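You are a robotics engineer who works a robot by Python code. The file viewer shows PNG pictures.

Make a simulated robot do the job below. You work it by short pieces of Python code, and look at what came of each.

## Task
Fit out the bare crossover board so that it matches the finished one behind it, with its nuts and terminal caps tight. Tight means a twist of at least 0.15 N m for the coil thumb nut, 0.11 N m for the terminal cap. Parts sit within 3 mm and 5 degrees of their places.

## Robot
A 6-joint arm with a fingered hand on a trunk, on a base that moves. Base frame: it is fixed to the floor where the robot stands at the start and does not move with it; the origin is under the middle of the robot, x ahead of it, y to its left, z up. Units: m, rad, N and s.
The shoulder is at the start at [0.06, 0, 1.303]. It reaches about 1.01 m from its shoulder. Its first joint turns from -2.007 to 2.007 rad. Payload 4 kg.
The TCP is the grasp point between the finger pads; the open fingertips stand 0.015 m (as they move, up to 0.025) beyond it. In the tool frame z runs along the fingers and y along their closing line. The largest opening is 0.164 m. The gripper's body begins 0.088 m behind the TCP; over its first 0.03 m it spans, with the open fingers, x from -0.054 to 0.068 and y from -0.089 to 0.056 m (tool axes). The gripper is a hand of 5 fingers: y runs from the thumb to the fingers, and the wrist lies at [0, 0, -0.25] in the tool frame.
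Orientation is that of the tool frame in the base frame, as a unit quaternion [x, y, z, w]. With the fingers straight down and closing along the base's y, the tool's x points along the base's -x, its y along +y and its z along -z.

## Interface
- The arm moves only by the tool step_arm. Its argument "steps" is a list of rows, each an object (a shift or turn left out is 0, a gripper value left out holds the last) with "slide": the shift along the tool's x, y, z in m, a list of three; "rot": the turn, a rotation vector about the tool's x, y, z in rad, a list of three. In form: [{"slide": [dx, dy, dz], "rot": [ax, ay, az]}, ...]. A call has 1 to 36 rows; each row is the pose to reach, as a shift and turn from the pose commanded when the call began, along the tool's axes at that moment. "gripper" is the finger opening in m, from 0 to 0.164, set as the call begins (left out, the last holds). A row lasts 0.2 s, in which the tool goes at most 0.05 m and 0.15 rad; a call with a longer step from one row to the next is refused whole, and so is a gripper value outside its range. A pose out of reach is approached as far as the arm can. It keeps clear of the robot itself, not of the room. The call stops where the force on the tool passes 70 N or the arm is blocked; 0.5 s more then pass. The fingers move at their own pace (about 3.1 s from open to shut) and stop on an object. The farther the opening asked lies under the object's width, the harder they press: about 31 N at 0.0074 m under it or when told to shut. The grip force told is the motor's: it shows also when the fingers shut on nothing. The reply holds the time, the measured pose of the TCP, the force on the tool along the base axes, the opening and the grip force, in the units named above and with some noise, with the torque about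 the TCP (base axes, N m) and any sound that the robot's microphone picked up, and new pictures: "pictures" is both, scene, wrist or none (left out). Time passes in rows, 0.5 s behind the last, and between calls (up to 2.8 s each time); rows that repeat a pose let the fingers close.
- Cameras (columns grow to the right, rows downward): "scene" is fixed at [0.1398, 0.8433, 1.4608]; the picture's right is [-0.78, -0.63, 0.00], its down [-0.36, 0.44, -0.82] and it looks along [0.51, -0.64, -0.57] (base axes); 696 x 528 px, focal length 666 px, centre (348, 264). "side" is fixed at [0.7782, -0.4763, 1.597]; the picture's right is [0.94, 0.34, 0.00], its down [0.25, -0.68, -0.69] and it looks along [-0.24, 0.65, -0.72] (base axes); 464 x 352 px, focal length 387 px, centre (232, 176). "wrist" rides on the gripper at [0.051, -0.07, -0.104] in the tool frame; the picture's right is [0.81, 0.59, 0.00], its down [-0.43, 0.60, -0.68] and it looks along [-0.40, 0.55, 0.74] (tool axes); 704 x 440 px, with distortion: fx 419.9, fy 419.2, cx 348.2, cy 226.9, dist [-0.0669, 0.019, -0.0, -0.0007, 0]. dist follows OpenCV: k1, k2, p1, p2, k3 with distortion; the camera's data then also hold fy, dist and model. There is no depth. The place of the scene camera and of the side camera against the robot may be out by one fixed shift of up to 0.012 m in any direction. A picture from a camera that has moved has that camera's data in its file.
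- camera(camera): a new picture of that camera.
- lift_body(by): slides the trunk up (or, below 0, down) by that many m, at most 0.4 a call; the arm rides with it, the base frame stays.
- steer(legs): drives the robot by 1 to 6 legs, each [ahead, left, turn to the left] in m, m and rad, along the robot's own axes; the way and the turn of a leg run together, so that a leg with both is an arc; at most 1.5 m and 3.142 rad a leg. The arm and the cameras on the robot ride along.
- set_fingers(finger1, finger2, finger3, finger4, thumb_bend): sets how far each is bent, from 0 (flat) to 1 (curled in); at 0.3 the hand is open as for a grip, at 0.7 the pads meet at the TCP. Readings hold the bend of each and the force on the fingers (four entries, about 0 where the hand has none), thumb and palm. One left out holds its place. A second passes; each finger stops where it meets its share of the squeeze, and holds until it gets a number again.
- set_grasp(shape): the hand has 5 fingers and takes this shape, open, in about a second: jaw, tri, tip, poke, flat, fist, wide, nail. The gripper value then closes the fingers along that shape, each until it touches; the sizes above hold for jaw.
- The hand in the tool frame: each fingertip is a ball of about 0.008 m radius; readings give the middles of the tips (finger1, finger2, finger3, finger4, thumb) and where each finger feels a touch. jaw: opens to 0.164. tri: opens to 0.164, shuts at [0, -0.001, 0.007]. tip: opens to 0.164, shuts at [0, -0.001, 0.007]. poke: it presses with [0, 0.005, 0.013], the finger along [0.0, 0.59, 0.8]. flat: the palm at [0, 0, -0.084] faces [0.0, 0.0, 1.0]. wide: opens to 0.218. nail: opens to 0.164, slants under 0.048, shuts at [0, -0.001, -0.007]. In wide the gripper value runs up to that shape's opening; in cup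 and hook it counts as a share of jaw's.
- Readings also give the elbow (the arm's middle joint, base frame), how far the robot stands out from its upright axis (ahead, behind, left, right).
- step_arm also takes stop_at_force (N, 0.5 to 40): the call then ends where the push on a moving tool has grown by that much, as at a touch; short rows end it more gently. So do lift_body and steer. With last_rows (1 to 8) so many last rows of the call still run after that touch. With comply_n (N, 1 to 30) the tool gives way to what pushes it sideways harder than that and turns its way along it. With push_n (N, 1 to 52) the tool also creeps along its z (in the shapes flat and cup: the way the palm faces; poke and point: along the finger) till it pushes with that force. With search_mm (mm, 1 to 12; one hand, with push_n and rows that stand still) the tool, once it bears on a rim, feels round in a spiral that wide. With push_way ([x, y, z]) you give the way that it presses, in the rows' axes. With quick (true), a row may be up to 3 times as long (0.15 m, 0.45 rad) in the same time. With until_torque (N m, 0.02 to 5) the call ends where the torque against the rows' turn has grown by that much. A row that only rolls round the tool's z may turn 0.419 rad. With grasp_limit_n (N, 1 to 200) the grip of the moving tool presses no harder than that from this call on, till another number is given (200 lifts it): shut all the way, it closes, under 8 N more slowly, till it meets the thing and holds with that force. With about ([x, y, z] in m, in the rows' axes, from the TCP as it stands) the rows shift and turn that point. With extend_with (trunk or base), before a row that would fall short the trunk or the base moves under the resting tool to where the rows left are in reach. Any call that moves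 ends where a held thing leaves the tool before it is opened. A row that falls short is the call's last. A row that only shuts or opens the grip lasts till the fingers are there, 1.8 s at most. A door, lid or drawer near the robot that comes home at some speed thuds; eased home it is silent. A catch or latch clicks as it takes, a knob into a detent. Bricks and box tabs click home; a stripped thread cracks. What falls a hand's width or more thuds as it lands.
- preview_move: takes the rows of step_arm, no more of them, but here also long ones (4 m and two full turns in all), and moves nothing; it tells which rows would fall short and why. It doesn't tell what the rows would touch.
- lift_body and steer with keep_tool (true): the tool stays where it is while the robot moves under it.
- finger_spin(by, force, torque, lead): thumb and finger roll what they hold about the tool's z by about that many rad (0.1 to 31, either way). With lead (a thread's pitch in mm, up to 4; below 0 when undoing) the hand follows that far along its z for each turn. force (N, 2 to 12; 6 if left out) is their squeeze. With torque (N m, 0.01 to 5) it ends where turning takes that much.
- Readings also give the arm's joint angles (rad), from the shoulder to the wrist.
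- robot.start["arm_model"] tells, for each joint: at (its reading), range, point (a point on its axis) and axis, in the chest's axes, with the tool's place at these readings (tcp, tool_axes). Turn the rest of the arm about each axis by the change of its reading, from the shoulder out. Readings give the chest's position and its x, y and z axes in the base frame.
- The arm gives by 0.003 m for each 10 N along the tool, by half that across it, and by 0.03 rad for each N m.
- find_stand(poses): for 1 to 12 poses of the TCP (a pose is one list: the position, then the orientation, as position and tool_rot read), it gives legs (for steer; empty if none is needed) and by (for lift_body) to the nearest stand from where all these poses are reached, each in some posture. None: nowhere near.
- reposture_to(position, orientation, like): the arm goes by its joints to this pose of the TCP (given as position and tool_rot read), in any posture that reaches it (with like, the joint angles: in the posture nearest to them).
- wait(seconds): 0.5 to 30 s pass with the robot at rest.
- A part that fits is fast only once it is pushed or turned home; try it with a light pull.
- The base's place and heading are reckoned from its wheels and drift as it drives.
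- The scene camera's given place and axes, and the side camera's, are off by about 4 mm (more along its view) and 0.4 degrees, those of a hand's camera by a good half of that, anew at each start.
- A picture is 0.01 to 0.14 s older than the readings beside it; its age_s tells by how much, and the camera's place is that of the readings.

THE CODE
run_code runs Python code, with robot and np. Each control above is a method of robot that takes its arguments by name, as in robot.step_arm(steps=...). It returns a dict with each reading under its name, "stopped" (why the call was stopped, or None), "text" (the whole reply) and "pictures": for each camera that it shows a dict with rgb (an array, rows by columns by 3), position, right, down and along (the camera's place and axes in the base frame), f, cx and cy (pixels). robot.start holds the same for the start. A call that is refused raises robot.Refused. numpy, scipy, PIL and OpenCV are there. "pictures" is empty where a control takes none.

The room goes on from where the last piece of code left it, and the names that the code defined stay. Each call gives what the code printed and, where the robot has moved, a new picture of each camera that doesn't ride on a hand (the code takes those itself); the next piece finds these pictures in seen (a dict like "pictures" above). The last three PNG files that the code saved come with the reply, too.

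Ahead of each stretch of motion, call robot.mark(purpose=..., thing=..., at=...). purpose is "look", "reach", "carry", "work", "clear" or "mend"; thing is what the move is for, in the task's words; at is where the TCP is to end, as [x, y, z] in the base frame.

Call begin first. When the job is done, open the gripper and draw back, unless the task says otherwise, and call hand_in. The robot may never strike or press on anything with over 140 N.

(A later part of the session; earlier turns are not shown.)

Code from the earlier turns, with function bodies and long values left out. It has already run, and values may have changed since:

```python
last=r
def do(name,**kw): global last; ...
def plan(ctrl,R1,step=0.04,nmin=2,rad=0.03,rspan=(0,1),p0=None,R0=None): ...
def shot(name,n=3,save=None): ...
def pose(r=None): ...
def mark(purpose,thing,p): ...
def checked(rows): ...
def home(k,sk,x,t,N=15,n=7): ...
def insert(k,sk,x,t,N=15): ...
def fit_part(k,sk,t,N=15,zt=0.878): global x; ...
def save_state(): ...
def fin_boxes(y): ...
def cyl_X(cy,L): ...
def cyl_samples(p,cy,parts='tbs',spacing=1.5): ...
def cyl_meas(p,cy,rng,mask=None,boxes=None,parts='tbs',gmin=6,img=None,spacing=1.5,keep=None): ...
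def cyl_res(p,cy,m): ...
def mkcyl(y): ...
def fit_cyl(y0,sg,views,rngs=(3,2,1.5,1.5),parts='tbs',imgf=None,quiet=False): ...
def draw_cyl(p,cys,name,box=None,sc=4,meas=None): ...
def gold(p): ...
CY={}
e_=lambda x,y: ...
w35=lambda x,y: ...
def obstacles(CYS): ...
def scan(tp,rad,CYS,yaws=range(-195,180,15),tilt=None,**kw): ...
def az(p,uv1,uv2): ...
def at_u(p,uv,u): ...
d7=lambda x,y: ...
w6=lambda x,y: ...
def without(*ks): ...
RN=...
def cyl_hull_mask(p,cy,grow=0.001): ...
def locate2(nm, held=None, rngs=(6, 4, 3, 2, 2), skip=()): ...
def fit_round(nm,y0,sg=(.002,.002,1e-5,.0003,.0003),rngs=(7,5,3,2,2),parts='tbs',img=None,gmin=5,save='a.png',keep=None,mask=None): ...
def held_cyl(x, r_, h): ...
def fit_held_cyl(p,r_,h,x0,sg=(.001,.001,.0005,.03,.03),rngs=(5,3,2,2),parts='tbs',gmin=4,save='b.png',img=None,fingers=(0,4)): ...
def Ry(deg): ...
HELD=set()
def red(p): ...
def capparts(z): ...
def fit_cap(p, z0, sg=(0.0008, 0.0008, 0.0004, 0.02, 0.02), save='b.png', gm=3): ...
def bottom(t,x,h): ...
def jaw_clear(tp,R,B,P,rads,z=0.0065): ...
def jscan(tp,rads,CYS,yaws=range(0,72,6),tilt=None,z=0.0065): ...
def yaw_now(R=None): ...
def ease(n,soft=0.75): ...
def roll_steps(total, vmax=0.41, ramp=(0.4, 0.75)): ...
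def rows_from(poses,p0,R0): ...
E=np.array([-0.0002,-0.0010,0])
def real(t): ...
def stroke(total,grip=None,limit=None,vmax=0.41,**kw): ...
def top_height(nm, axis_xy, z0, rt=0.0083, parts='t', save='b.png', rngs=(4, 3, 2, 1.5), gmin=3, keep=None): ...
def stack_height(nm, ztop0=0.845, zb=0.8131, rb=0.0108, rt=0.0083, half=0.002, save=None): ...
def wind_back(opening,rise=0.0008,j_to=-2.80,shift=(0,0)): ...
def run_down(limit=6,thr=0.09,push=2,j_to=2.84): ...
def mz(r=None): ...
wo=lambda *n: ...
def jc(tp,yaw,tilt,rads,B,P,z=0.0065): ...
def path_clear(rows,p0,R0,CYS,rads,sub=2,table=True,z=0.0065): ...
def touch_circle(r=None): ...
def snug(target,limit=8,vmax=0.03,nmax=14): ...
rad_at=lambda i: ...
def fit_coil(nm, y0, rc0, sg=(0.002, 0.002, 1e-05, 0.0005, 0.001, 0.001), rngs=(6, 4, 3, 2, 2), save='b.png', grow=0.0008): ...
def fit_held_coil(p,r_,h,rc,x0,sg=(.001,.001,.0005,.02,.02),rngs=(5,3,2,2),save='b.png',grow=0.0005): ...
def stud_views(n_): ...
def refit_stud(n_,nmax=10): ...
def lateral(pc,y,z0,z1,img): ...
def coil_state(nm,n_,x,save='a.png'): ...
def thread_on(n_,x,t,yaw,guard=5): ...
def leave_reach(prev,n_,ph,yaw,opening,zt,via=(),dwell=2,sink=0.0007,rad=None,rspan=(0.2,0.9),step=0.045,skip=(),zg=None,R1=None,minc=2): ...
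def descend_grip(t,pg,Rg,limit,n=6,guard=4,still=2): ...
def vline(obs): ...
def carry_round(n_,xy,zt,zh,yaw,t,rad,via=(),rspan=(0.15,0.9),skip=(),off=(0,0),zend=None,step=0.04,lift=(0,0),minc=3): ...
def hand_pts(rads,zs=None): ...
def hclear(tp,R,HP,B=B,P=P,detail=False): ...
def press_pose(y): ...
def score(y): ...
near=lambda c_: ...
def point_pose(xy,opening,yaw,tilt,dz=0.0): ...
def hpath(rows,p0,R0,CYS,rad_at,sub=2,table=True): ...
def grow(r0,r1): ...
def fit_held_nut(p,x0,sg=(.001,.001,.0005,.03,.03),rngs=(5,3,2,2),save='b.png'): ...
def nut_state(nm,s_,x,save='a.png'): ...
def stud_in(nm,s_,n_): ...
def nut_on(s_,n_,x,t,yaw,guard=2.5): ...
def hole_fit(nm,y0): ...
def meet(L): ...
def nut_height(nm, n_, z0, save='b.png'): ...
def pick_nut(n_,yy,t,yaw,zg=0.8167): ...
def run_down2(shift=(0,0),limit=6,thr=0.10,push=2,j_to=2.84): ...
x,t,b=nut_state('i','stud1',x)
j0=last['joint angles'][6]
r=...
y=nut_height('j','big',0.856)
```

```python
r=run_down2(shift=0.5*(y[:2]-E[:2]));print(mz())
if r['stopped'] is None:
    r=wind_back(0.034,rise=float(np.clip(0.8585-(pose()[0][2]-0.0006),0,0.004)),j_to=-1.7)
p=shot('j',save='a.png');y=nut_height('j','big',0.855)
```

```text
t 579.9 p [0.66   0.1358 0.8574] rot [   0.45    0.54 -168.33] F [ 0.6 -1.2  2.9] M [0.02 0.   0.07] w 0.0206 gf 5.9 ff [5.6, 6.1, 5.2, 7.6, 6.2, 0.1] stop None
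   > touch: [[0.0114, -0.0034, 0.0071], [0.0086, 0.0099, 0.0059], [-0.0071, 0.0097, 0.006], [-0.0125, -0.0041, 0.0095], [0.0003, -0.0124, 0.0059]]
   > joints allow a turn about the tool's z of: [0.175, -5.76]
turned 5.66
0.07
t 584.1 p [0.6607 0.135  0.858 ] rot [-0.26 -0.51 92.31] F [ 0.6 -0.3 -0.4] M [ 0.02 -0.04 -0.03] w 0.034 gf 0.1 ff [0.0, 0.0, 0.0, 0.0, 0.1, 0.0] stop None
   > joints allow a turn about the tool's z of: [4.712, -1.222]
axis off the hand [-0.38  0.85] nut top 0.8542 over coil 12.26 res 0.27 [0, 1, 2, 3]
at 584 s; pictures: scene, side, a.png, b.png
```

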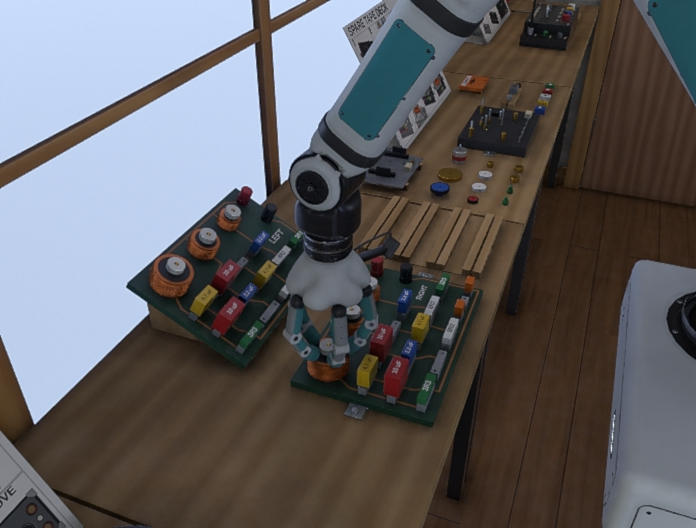

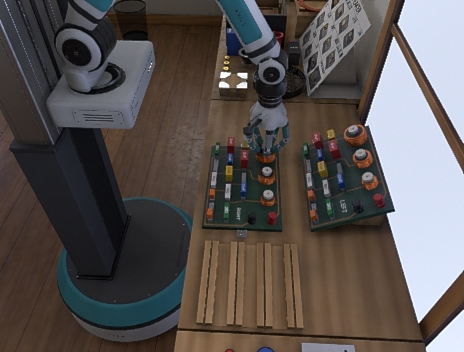

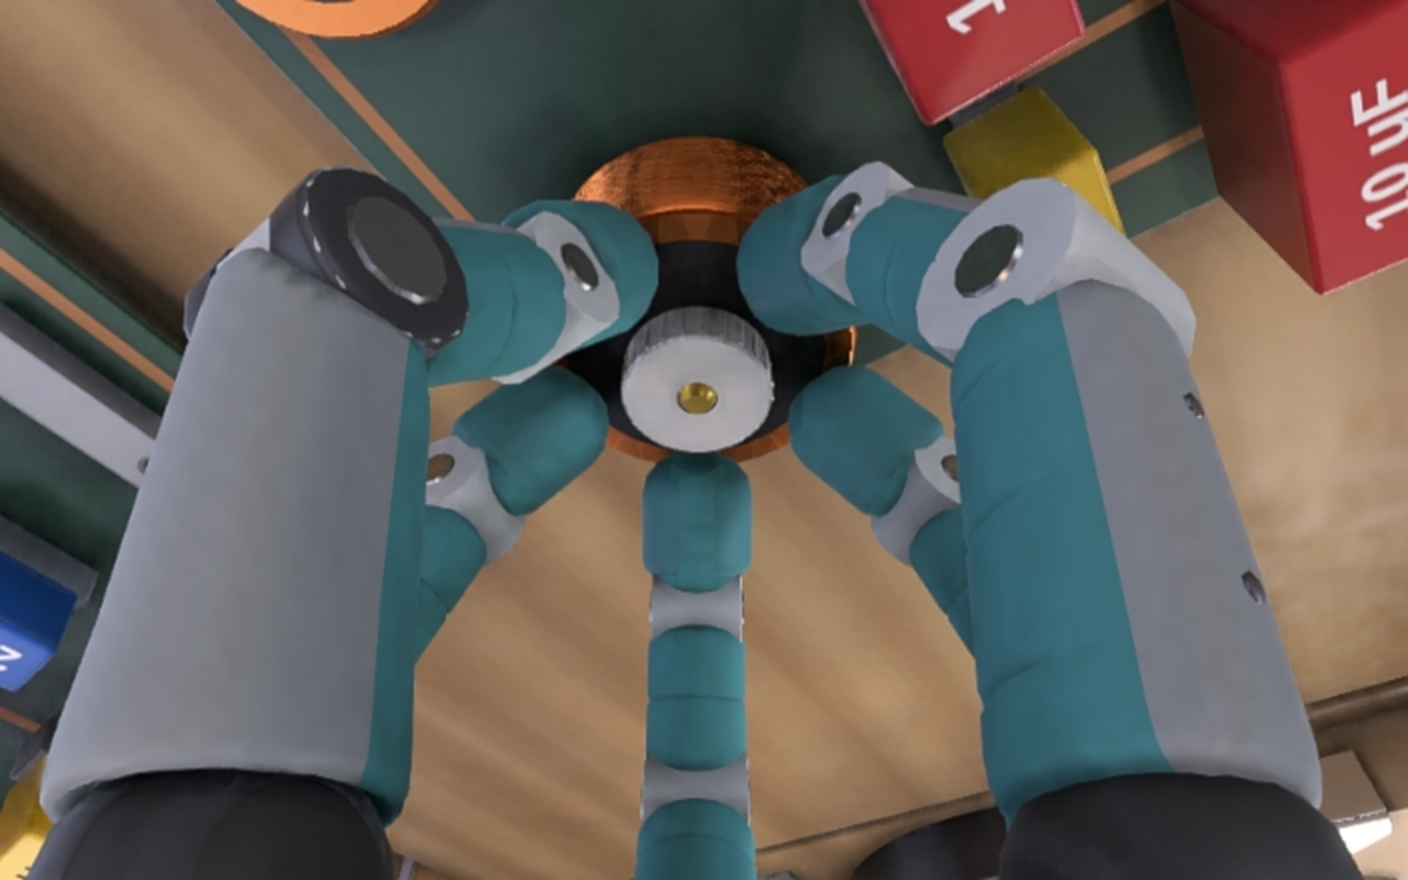

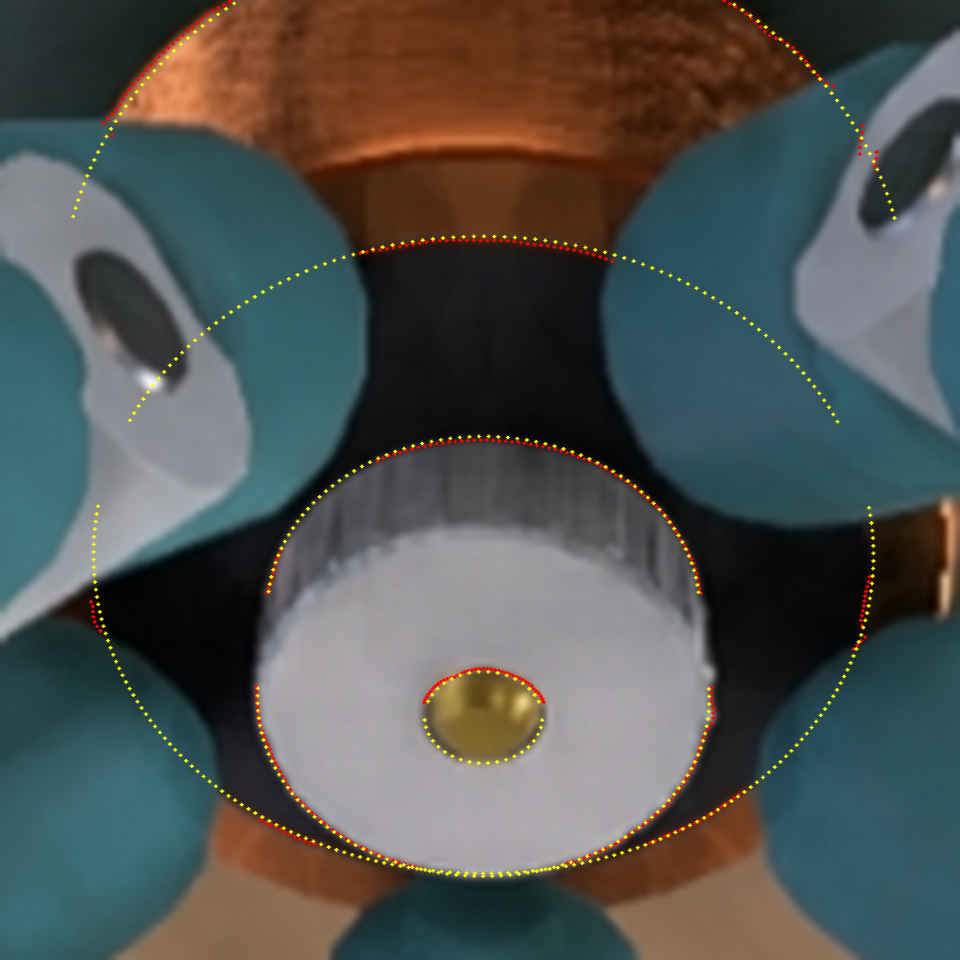

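```python
j0=last['joint angles'][6];sh=0.5*(y[:2]-E[:2]);sl=[float(sh[0]),float(sh[1]),-0.0007]
rows=[{'slide':sl}]+[{'slide':sl,'rot':[0,0,float(a)]} for a in roll_steps(2.3-j0,vmax=0.33)]
r=do('step_arm',steps=rows,gripper=0.0,grasp_limit_n=6,until_torque=0.10);print('turned',r['joint angles'][6]-j0,'Mz',mz())
p=shot('k',save='a.png');y=nut_height('k','big',0.854)
```

```text
t 588.3 p [0.6609 0.136  0.858 ] rot [  -0.03   -0.19 -118.28] F [ 1.  -1.1  0.1] M [0.02 0.   0.17] w 0.0206 gf 5.3 ff [5.0, 5.7, 5.8, 6.6, 6.1, 0.0] stop stopped in row 15: the torque grew by the amount asked; the commanded pose is now the measured one
   > touch: [[0.0116, -0.0038, 0.0061], [0.0062, 0.0103, 0.0061], [-0.0081, 0.0098, 0.0053], [-0.0118, -0.0035, 0.0052], [-0.0011, -0.0124, 0.0064]]
   > joints allow a turn about the tool's z of: [0.873, -4.887]
   > stopped in row 15: the torque grew by the amount asked; the commanded pose is now the measured one
turned 3.691 Mz 0.17
axis off the hand [-0.12 -0.3 ] nut top 0.8549 over coil 12.99 res 0.17 [0, 1, 2, 3]
at 588 s; pictures: scene, side, a.png, b.png
```

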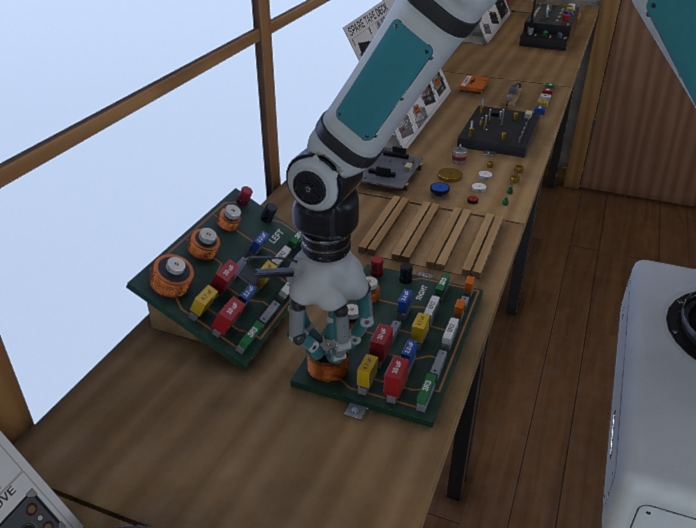

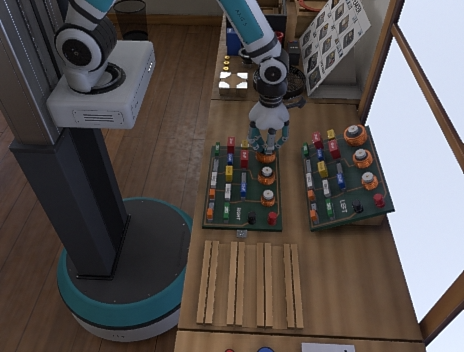

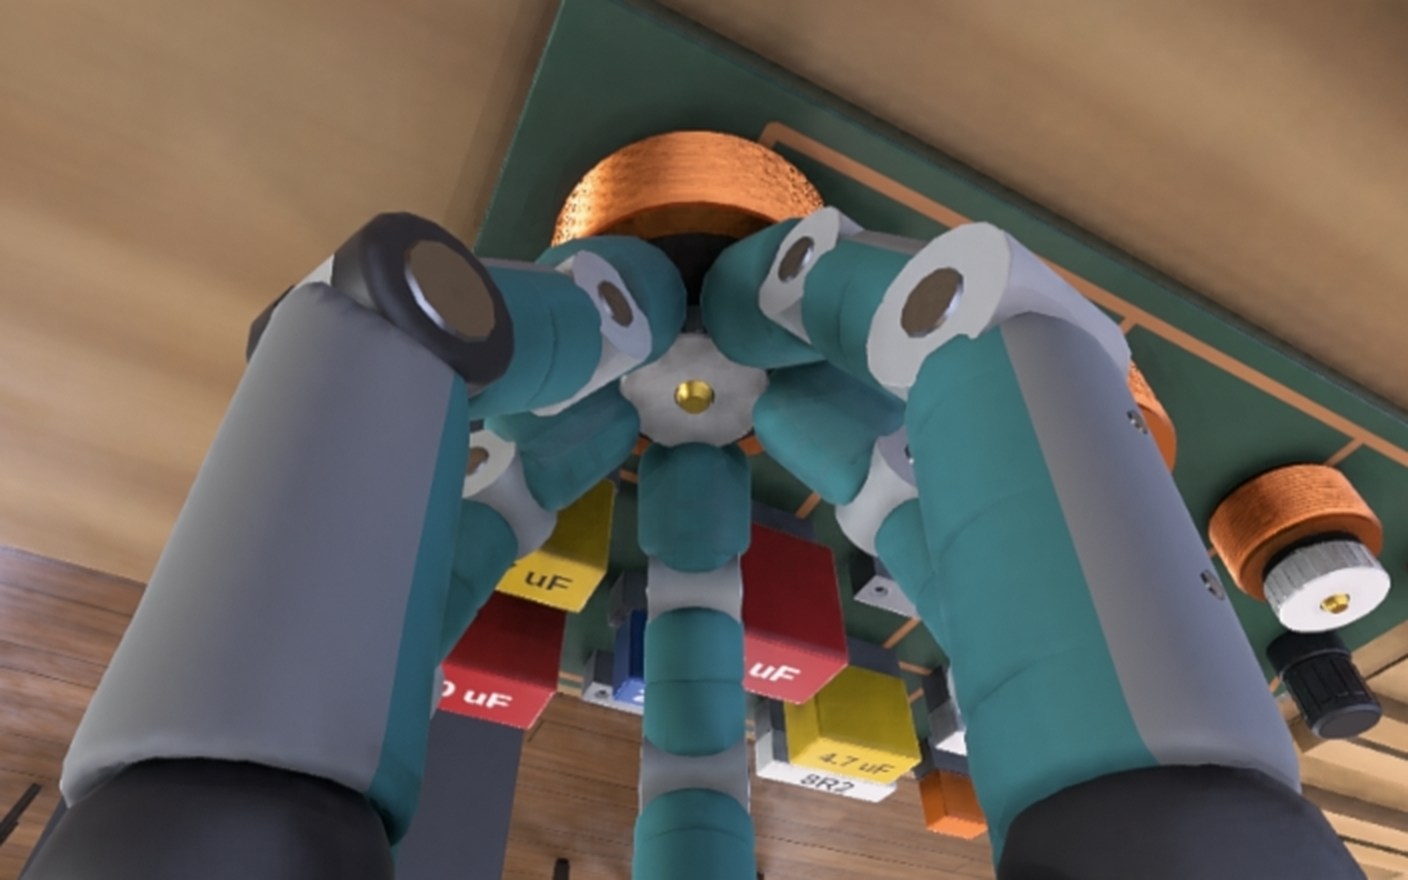

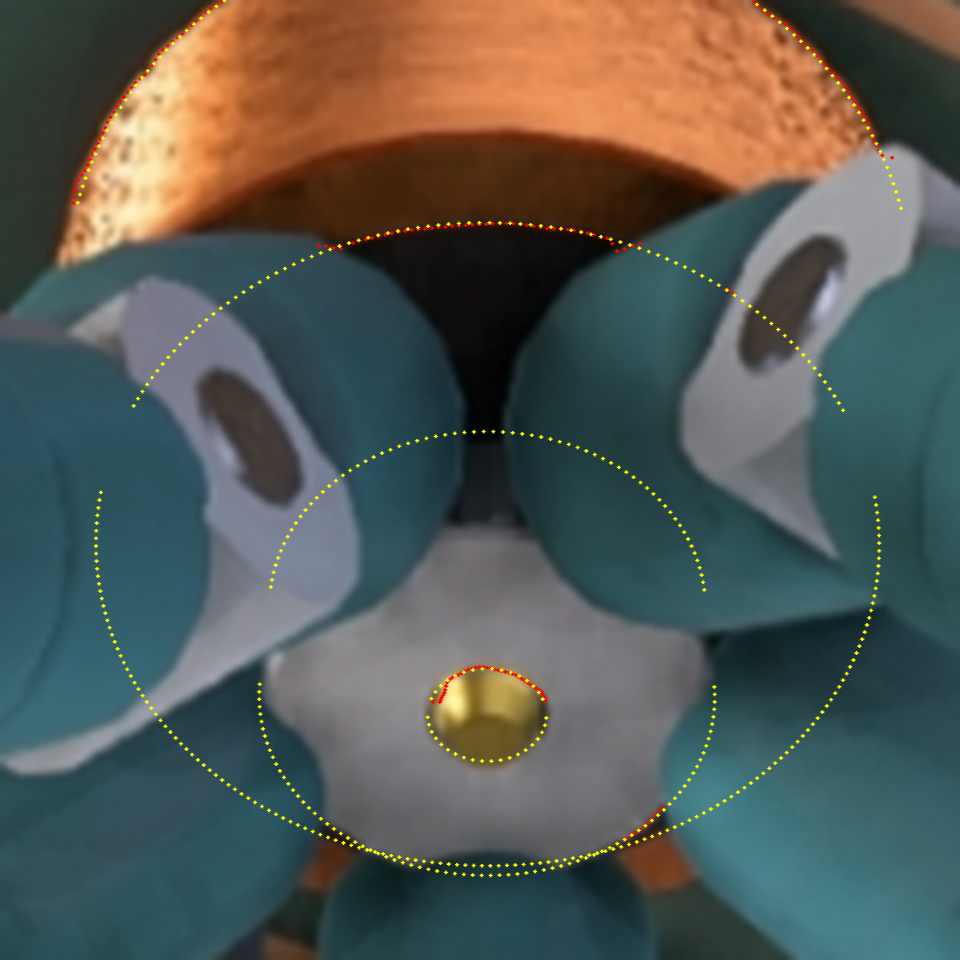

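```python
r=snug(0.225,limit=9,nmax=8)
print('Mz',mz())
r=do('wait',seconds=0.5);print('Mz',mz())
```

```text
t 589.3 p [0.6609 0.136  0.8577] rot [  -0.11   -0.08 -120.47] F [-0.  -1.1  0.2] M [ 0.04 -0.    0.24] w 0.0205 gf 8.8 ff [6.8, 8.3, 7.7, 9.0, 8.1, 0.1] stop stopped in row 3: the torque grew by the amount asked; the commanded pose is now the measured one
   > touch: [[0.0104, -0.004, 0.0058], [0.0071, 0.0101, 0.006], [-0.0067, 0.01, 0.006], [-0.0118, -0.0035, 0.0064], [-0.001, -0.0128, 0.0068]]
   > joints allow a turn about the tool's z of: [0.873, -5.061]
   > stopped in row 3: the torque grew by the amount asked; the commanded pose is now the measured one
snug turned 0.039 Mz 0.24
Mz 0.24
t 589.8 p [0.661  0.136  0.8577] rot [  -0.11   -0.08 -120.47] F [ 1.3 -2.2  0.4] M [0.02 0.04 0.25] w 0.0203 gf 8.7 ff [7.1, 8.5, 7.6, 9.4, 8.0, 0.0] stop None
   > mean force: [1.5, -0.64, 0.0]
   > touch: [[0.0113, -0.0036, 0.0053], [0.0071, 0.0103, 0.0061], [-0.0076, 0.0097, 0.0059], [-0.0124, -0.0038, 0.0063], [-0.0011, -0.0118, 0.0069]]
Mz 0.25
at 590 s; pictures: scene, side
```

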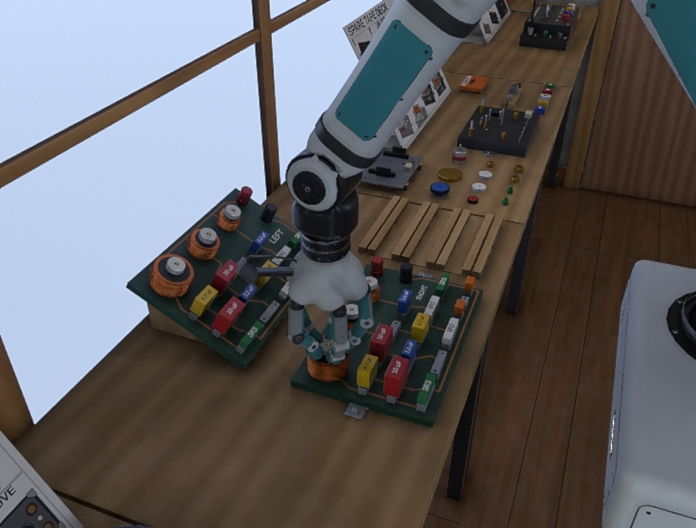

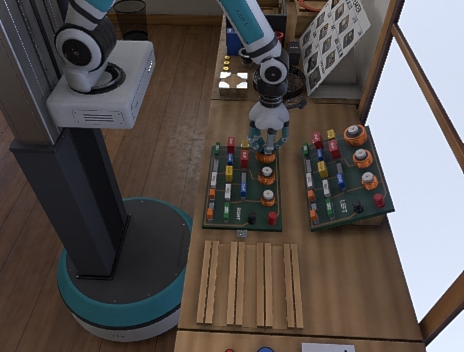

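```python
CY['nutB']=np.array([0.6596,0.1358,0.8455,0.0125,0.8545]);HELD.discard('nutB')
p=shot('k2',save=None);t=locate2('k2');p0,R0=real(t)
rows=[{'slide':[0,0,-0.0005],'rot':[0,0,0]}]+plan([[p0[0],p0[1],0.92],[p0[0]-0.005,p0[1]+0.01,1.03]],R0,step=0.04,rad=0.035,p0=p0,R0=R0)
print(len(rows),[np.round(w['slide'],3).tolist() for w in rows])
c=path_clear(rows,p0,R0,wo('nutB','big','stud1'),lambda i:[min(0.044,0.019+0.0055*(i+1))]);print(c)
assert c[0]>3
mark('clear',RN['nutB'],[p0[0]-0.005,p0[1]+0.01,1.03])
r=do('step_arm',steps=checked(rows),gripper=0.07)
p=shot('end',save='a.png')
```

```text
tool [0.6605 0.1351 0.8588] yaw -120.5 z axis [-0.12 -0.17] vs read [-0.52 -1.48 -0.33] n 396 res 0.25
7 [[0.0, 0.0, -0.0], [-0.0, 0.0, -0.017], [-0.0, -0.0, -0.048], [-0.002, -0.001, -0.086], [-0.005, -0.003, -0.124], [-0.008, -0.005, -0.155], [-0.009, -0.005, -0.171]]
(14.8, 'f3', 'rd1', 0)
t 593.1 p [0.6555 0.1467 1.0299] rot [   0.05   -0.31 -120.94] F [ 0.1 -0.  -0.2] M [ 0.01 -0.    0.  ] w 0.0689 gf 0.1 ff [0.1, 0.0, 0.0, 0.0, 0.1, 0.0] stop None
   > joints allow a turn about the tool's z of: [0.873, -5.061]
at 593 s; pictures: scene, side, a.png
```

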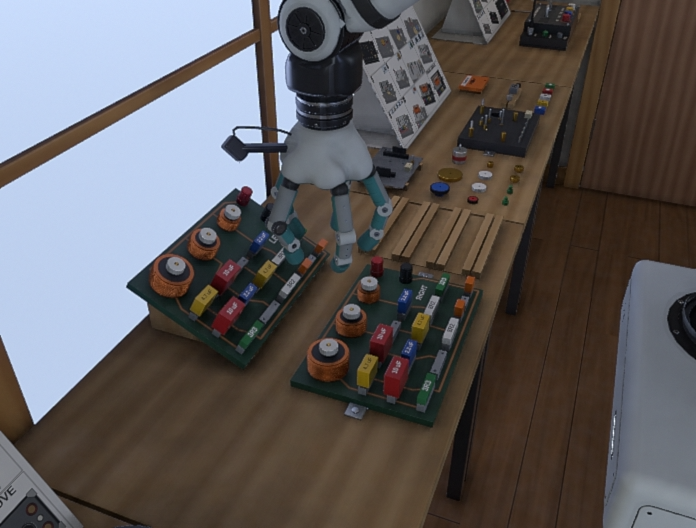

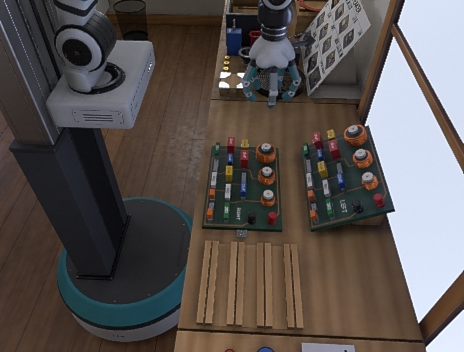

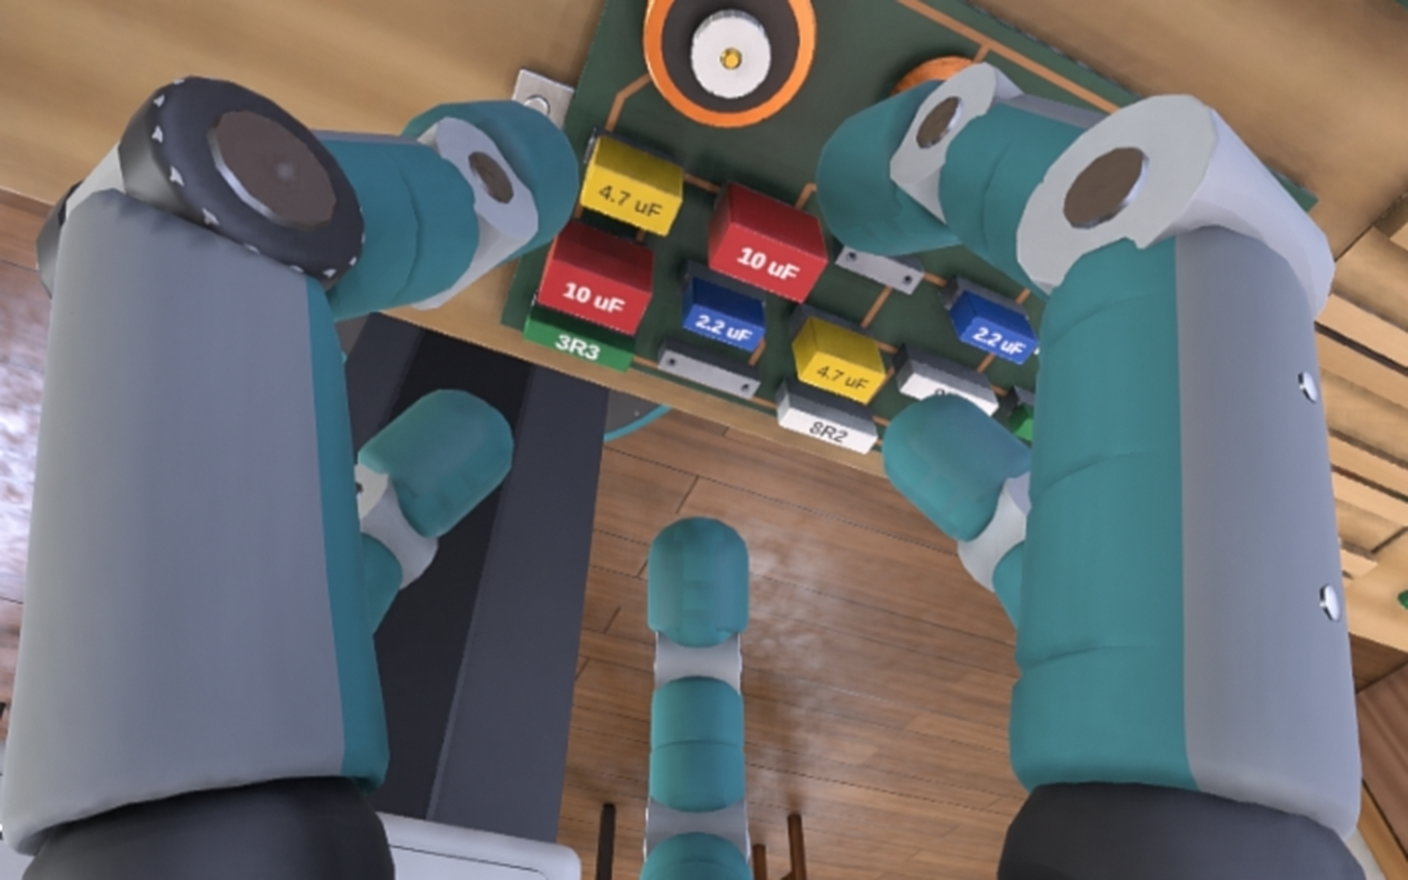

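```python
from PIL import Image
import cv2
def avg(c,n=6): return np.mean([robot.camera(camera=c)['pictures'][c]['rgb'].astype(float) for _ in range(n)],0)
S=avg('scene');D=avg('side')
S0=np.array(robot.start['pictures']['scene']['rgb']).astype(float);D0=np.array(robot.start['pictures']['side']['rgb']).astype(float)
def crop(I,b,sc): return np.array(Image.fromarray(np.clip(I*1.25,0,255).astype(np.uint8)).crop(b).resize(((b[2]-b[0])*sc,(b[3]-b[1])*sc),Image.LANCZOS))
Image.fromarray(np.hstack([crop(S0,(120,180,335,375),4),crop(S,(280,240,495,435),4)])).save('a.png')
Image.fromarray(crop(D,(195,115,405,245),7)).save('b.png')
g=S.mean()/S0.mean();df=np.abs(cv2.GaussianBlur(S-S0*g,(0,0),1.0)).max(2)
Image.fromarray(np.hstack([S0.astype(np.uint8),np.repeat(np.clip(df*5,0,255).astype(np.uint8)[...,None],3,2)])).save('c.png')
```

```text
at 593 s; pictures: a.png, b.png, c.png
```

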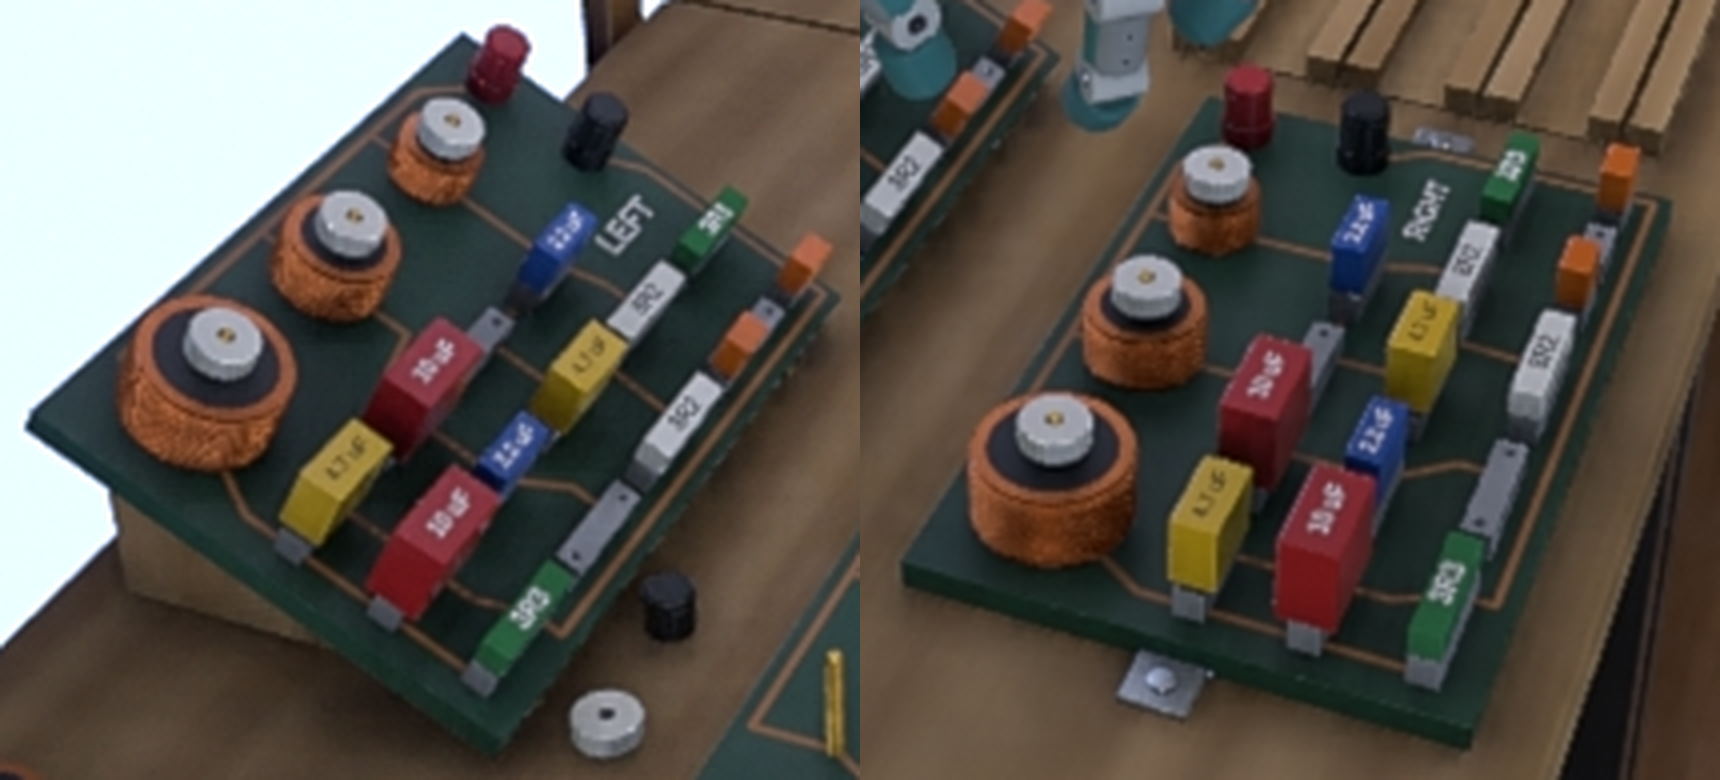

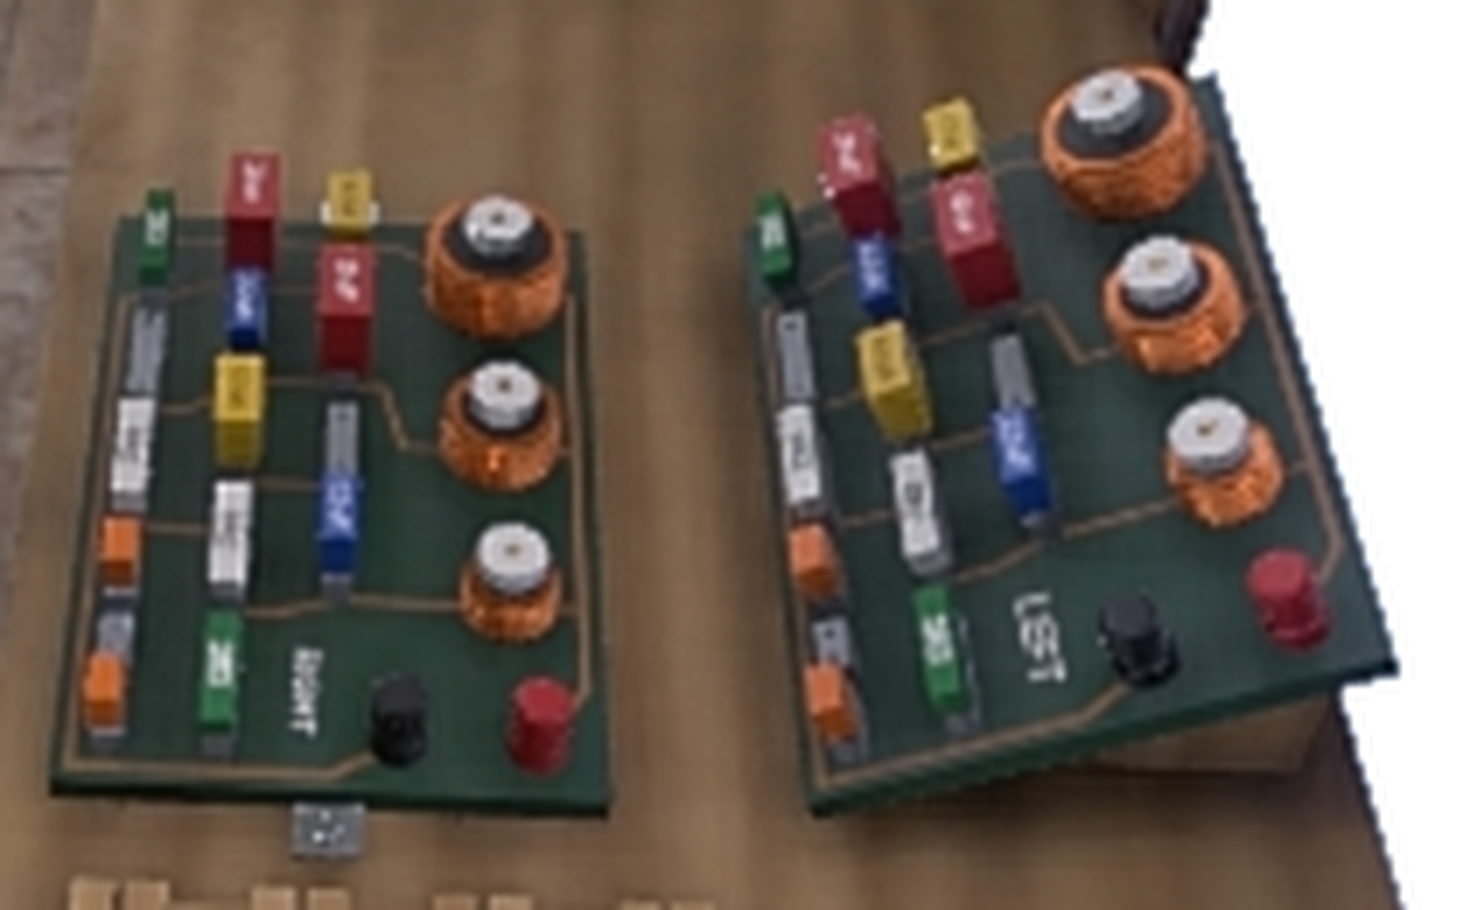

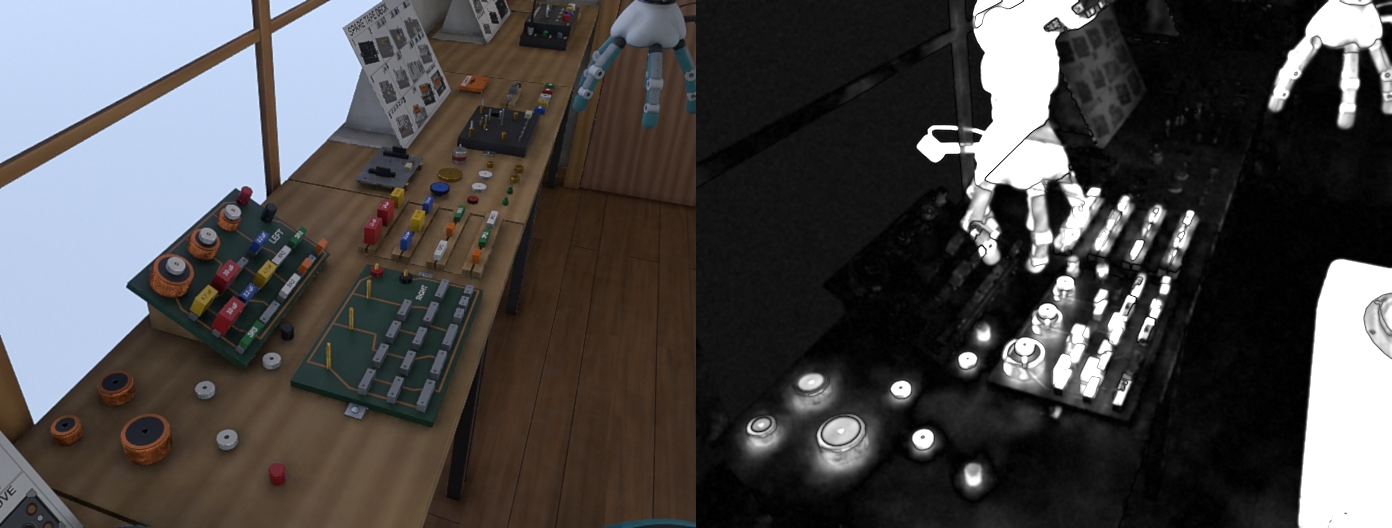

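Request:
hand_in()

```text
Handed in.
```

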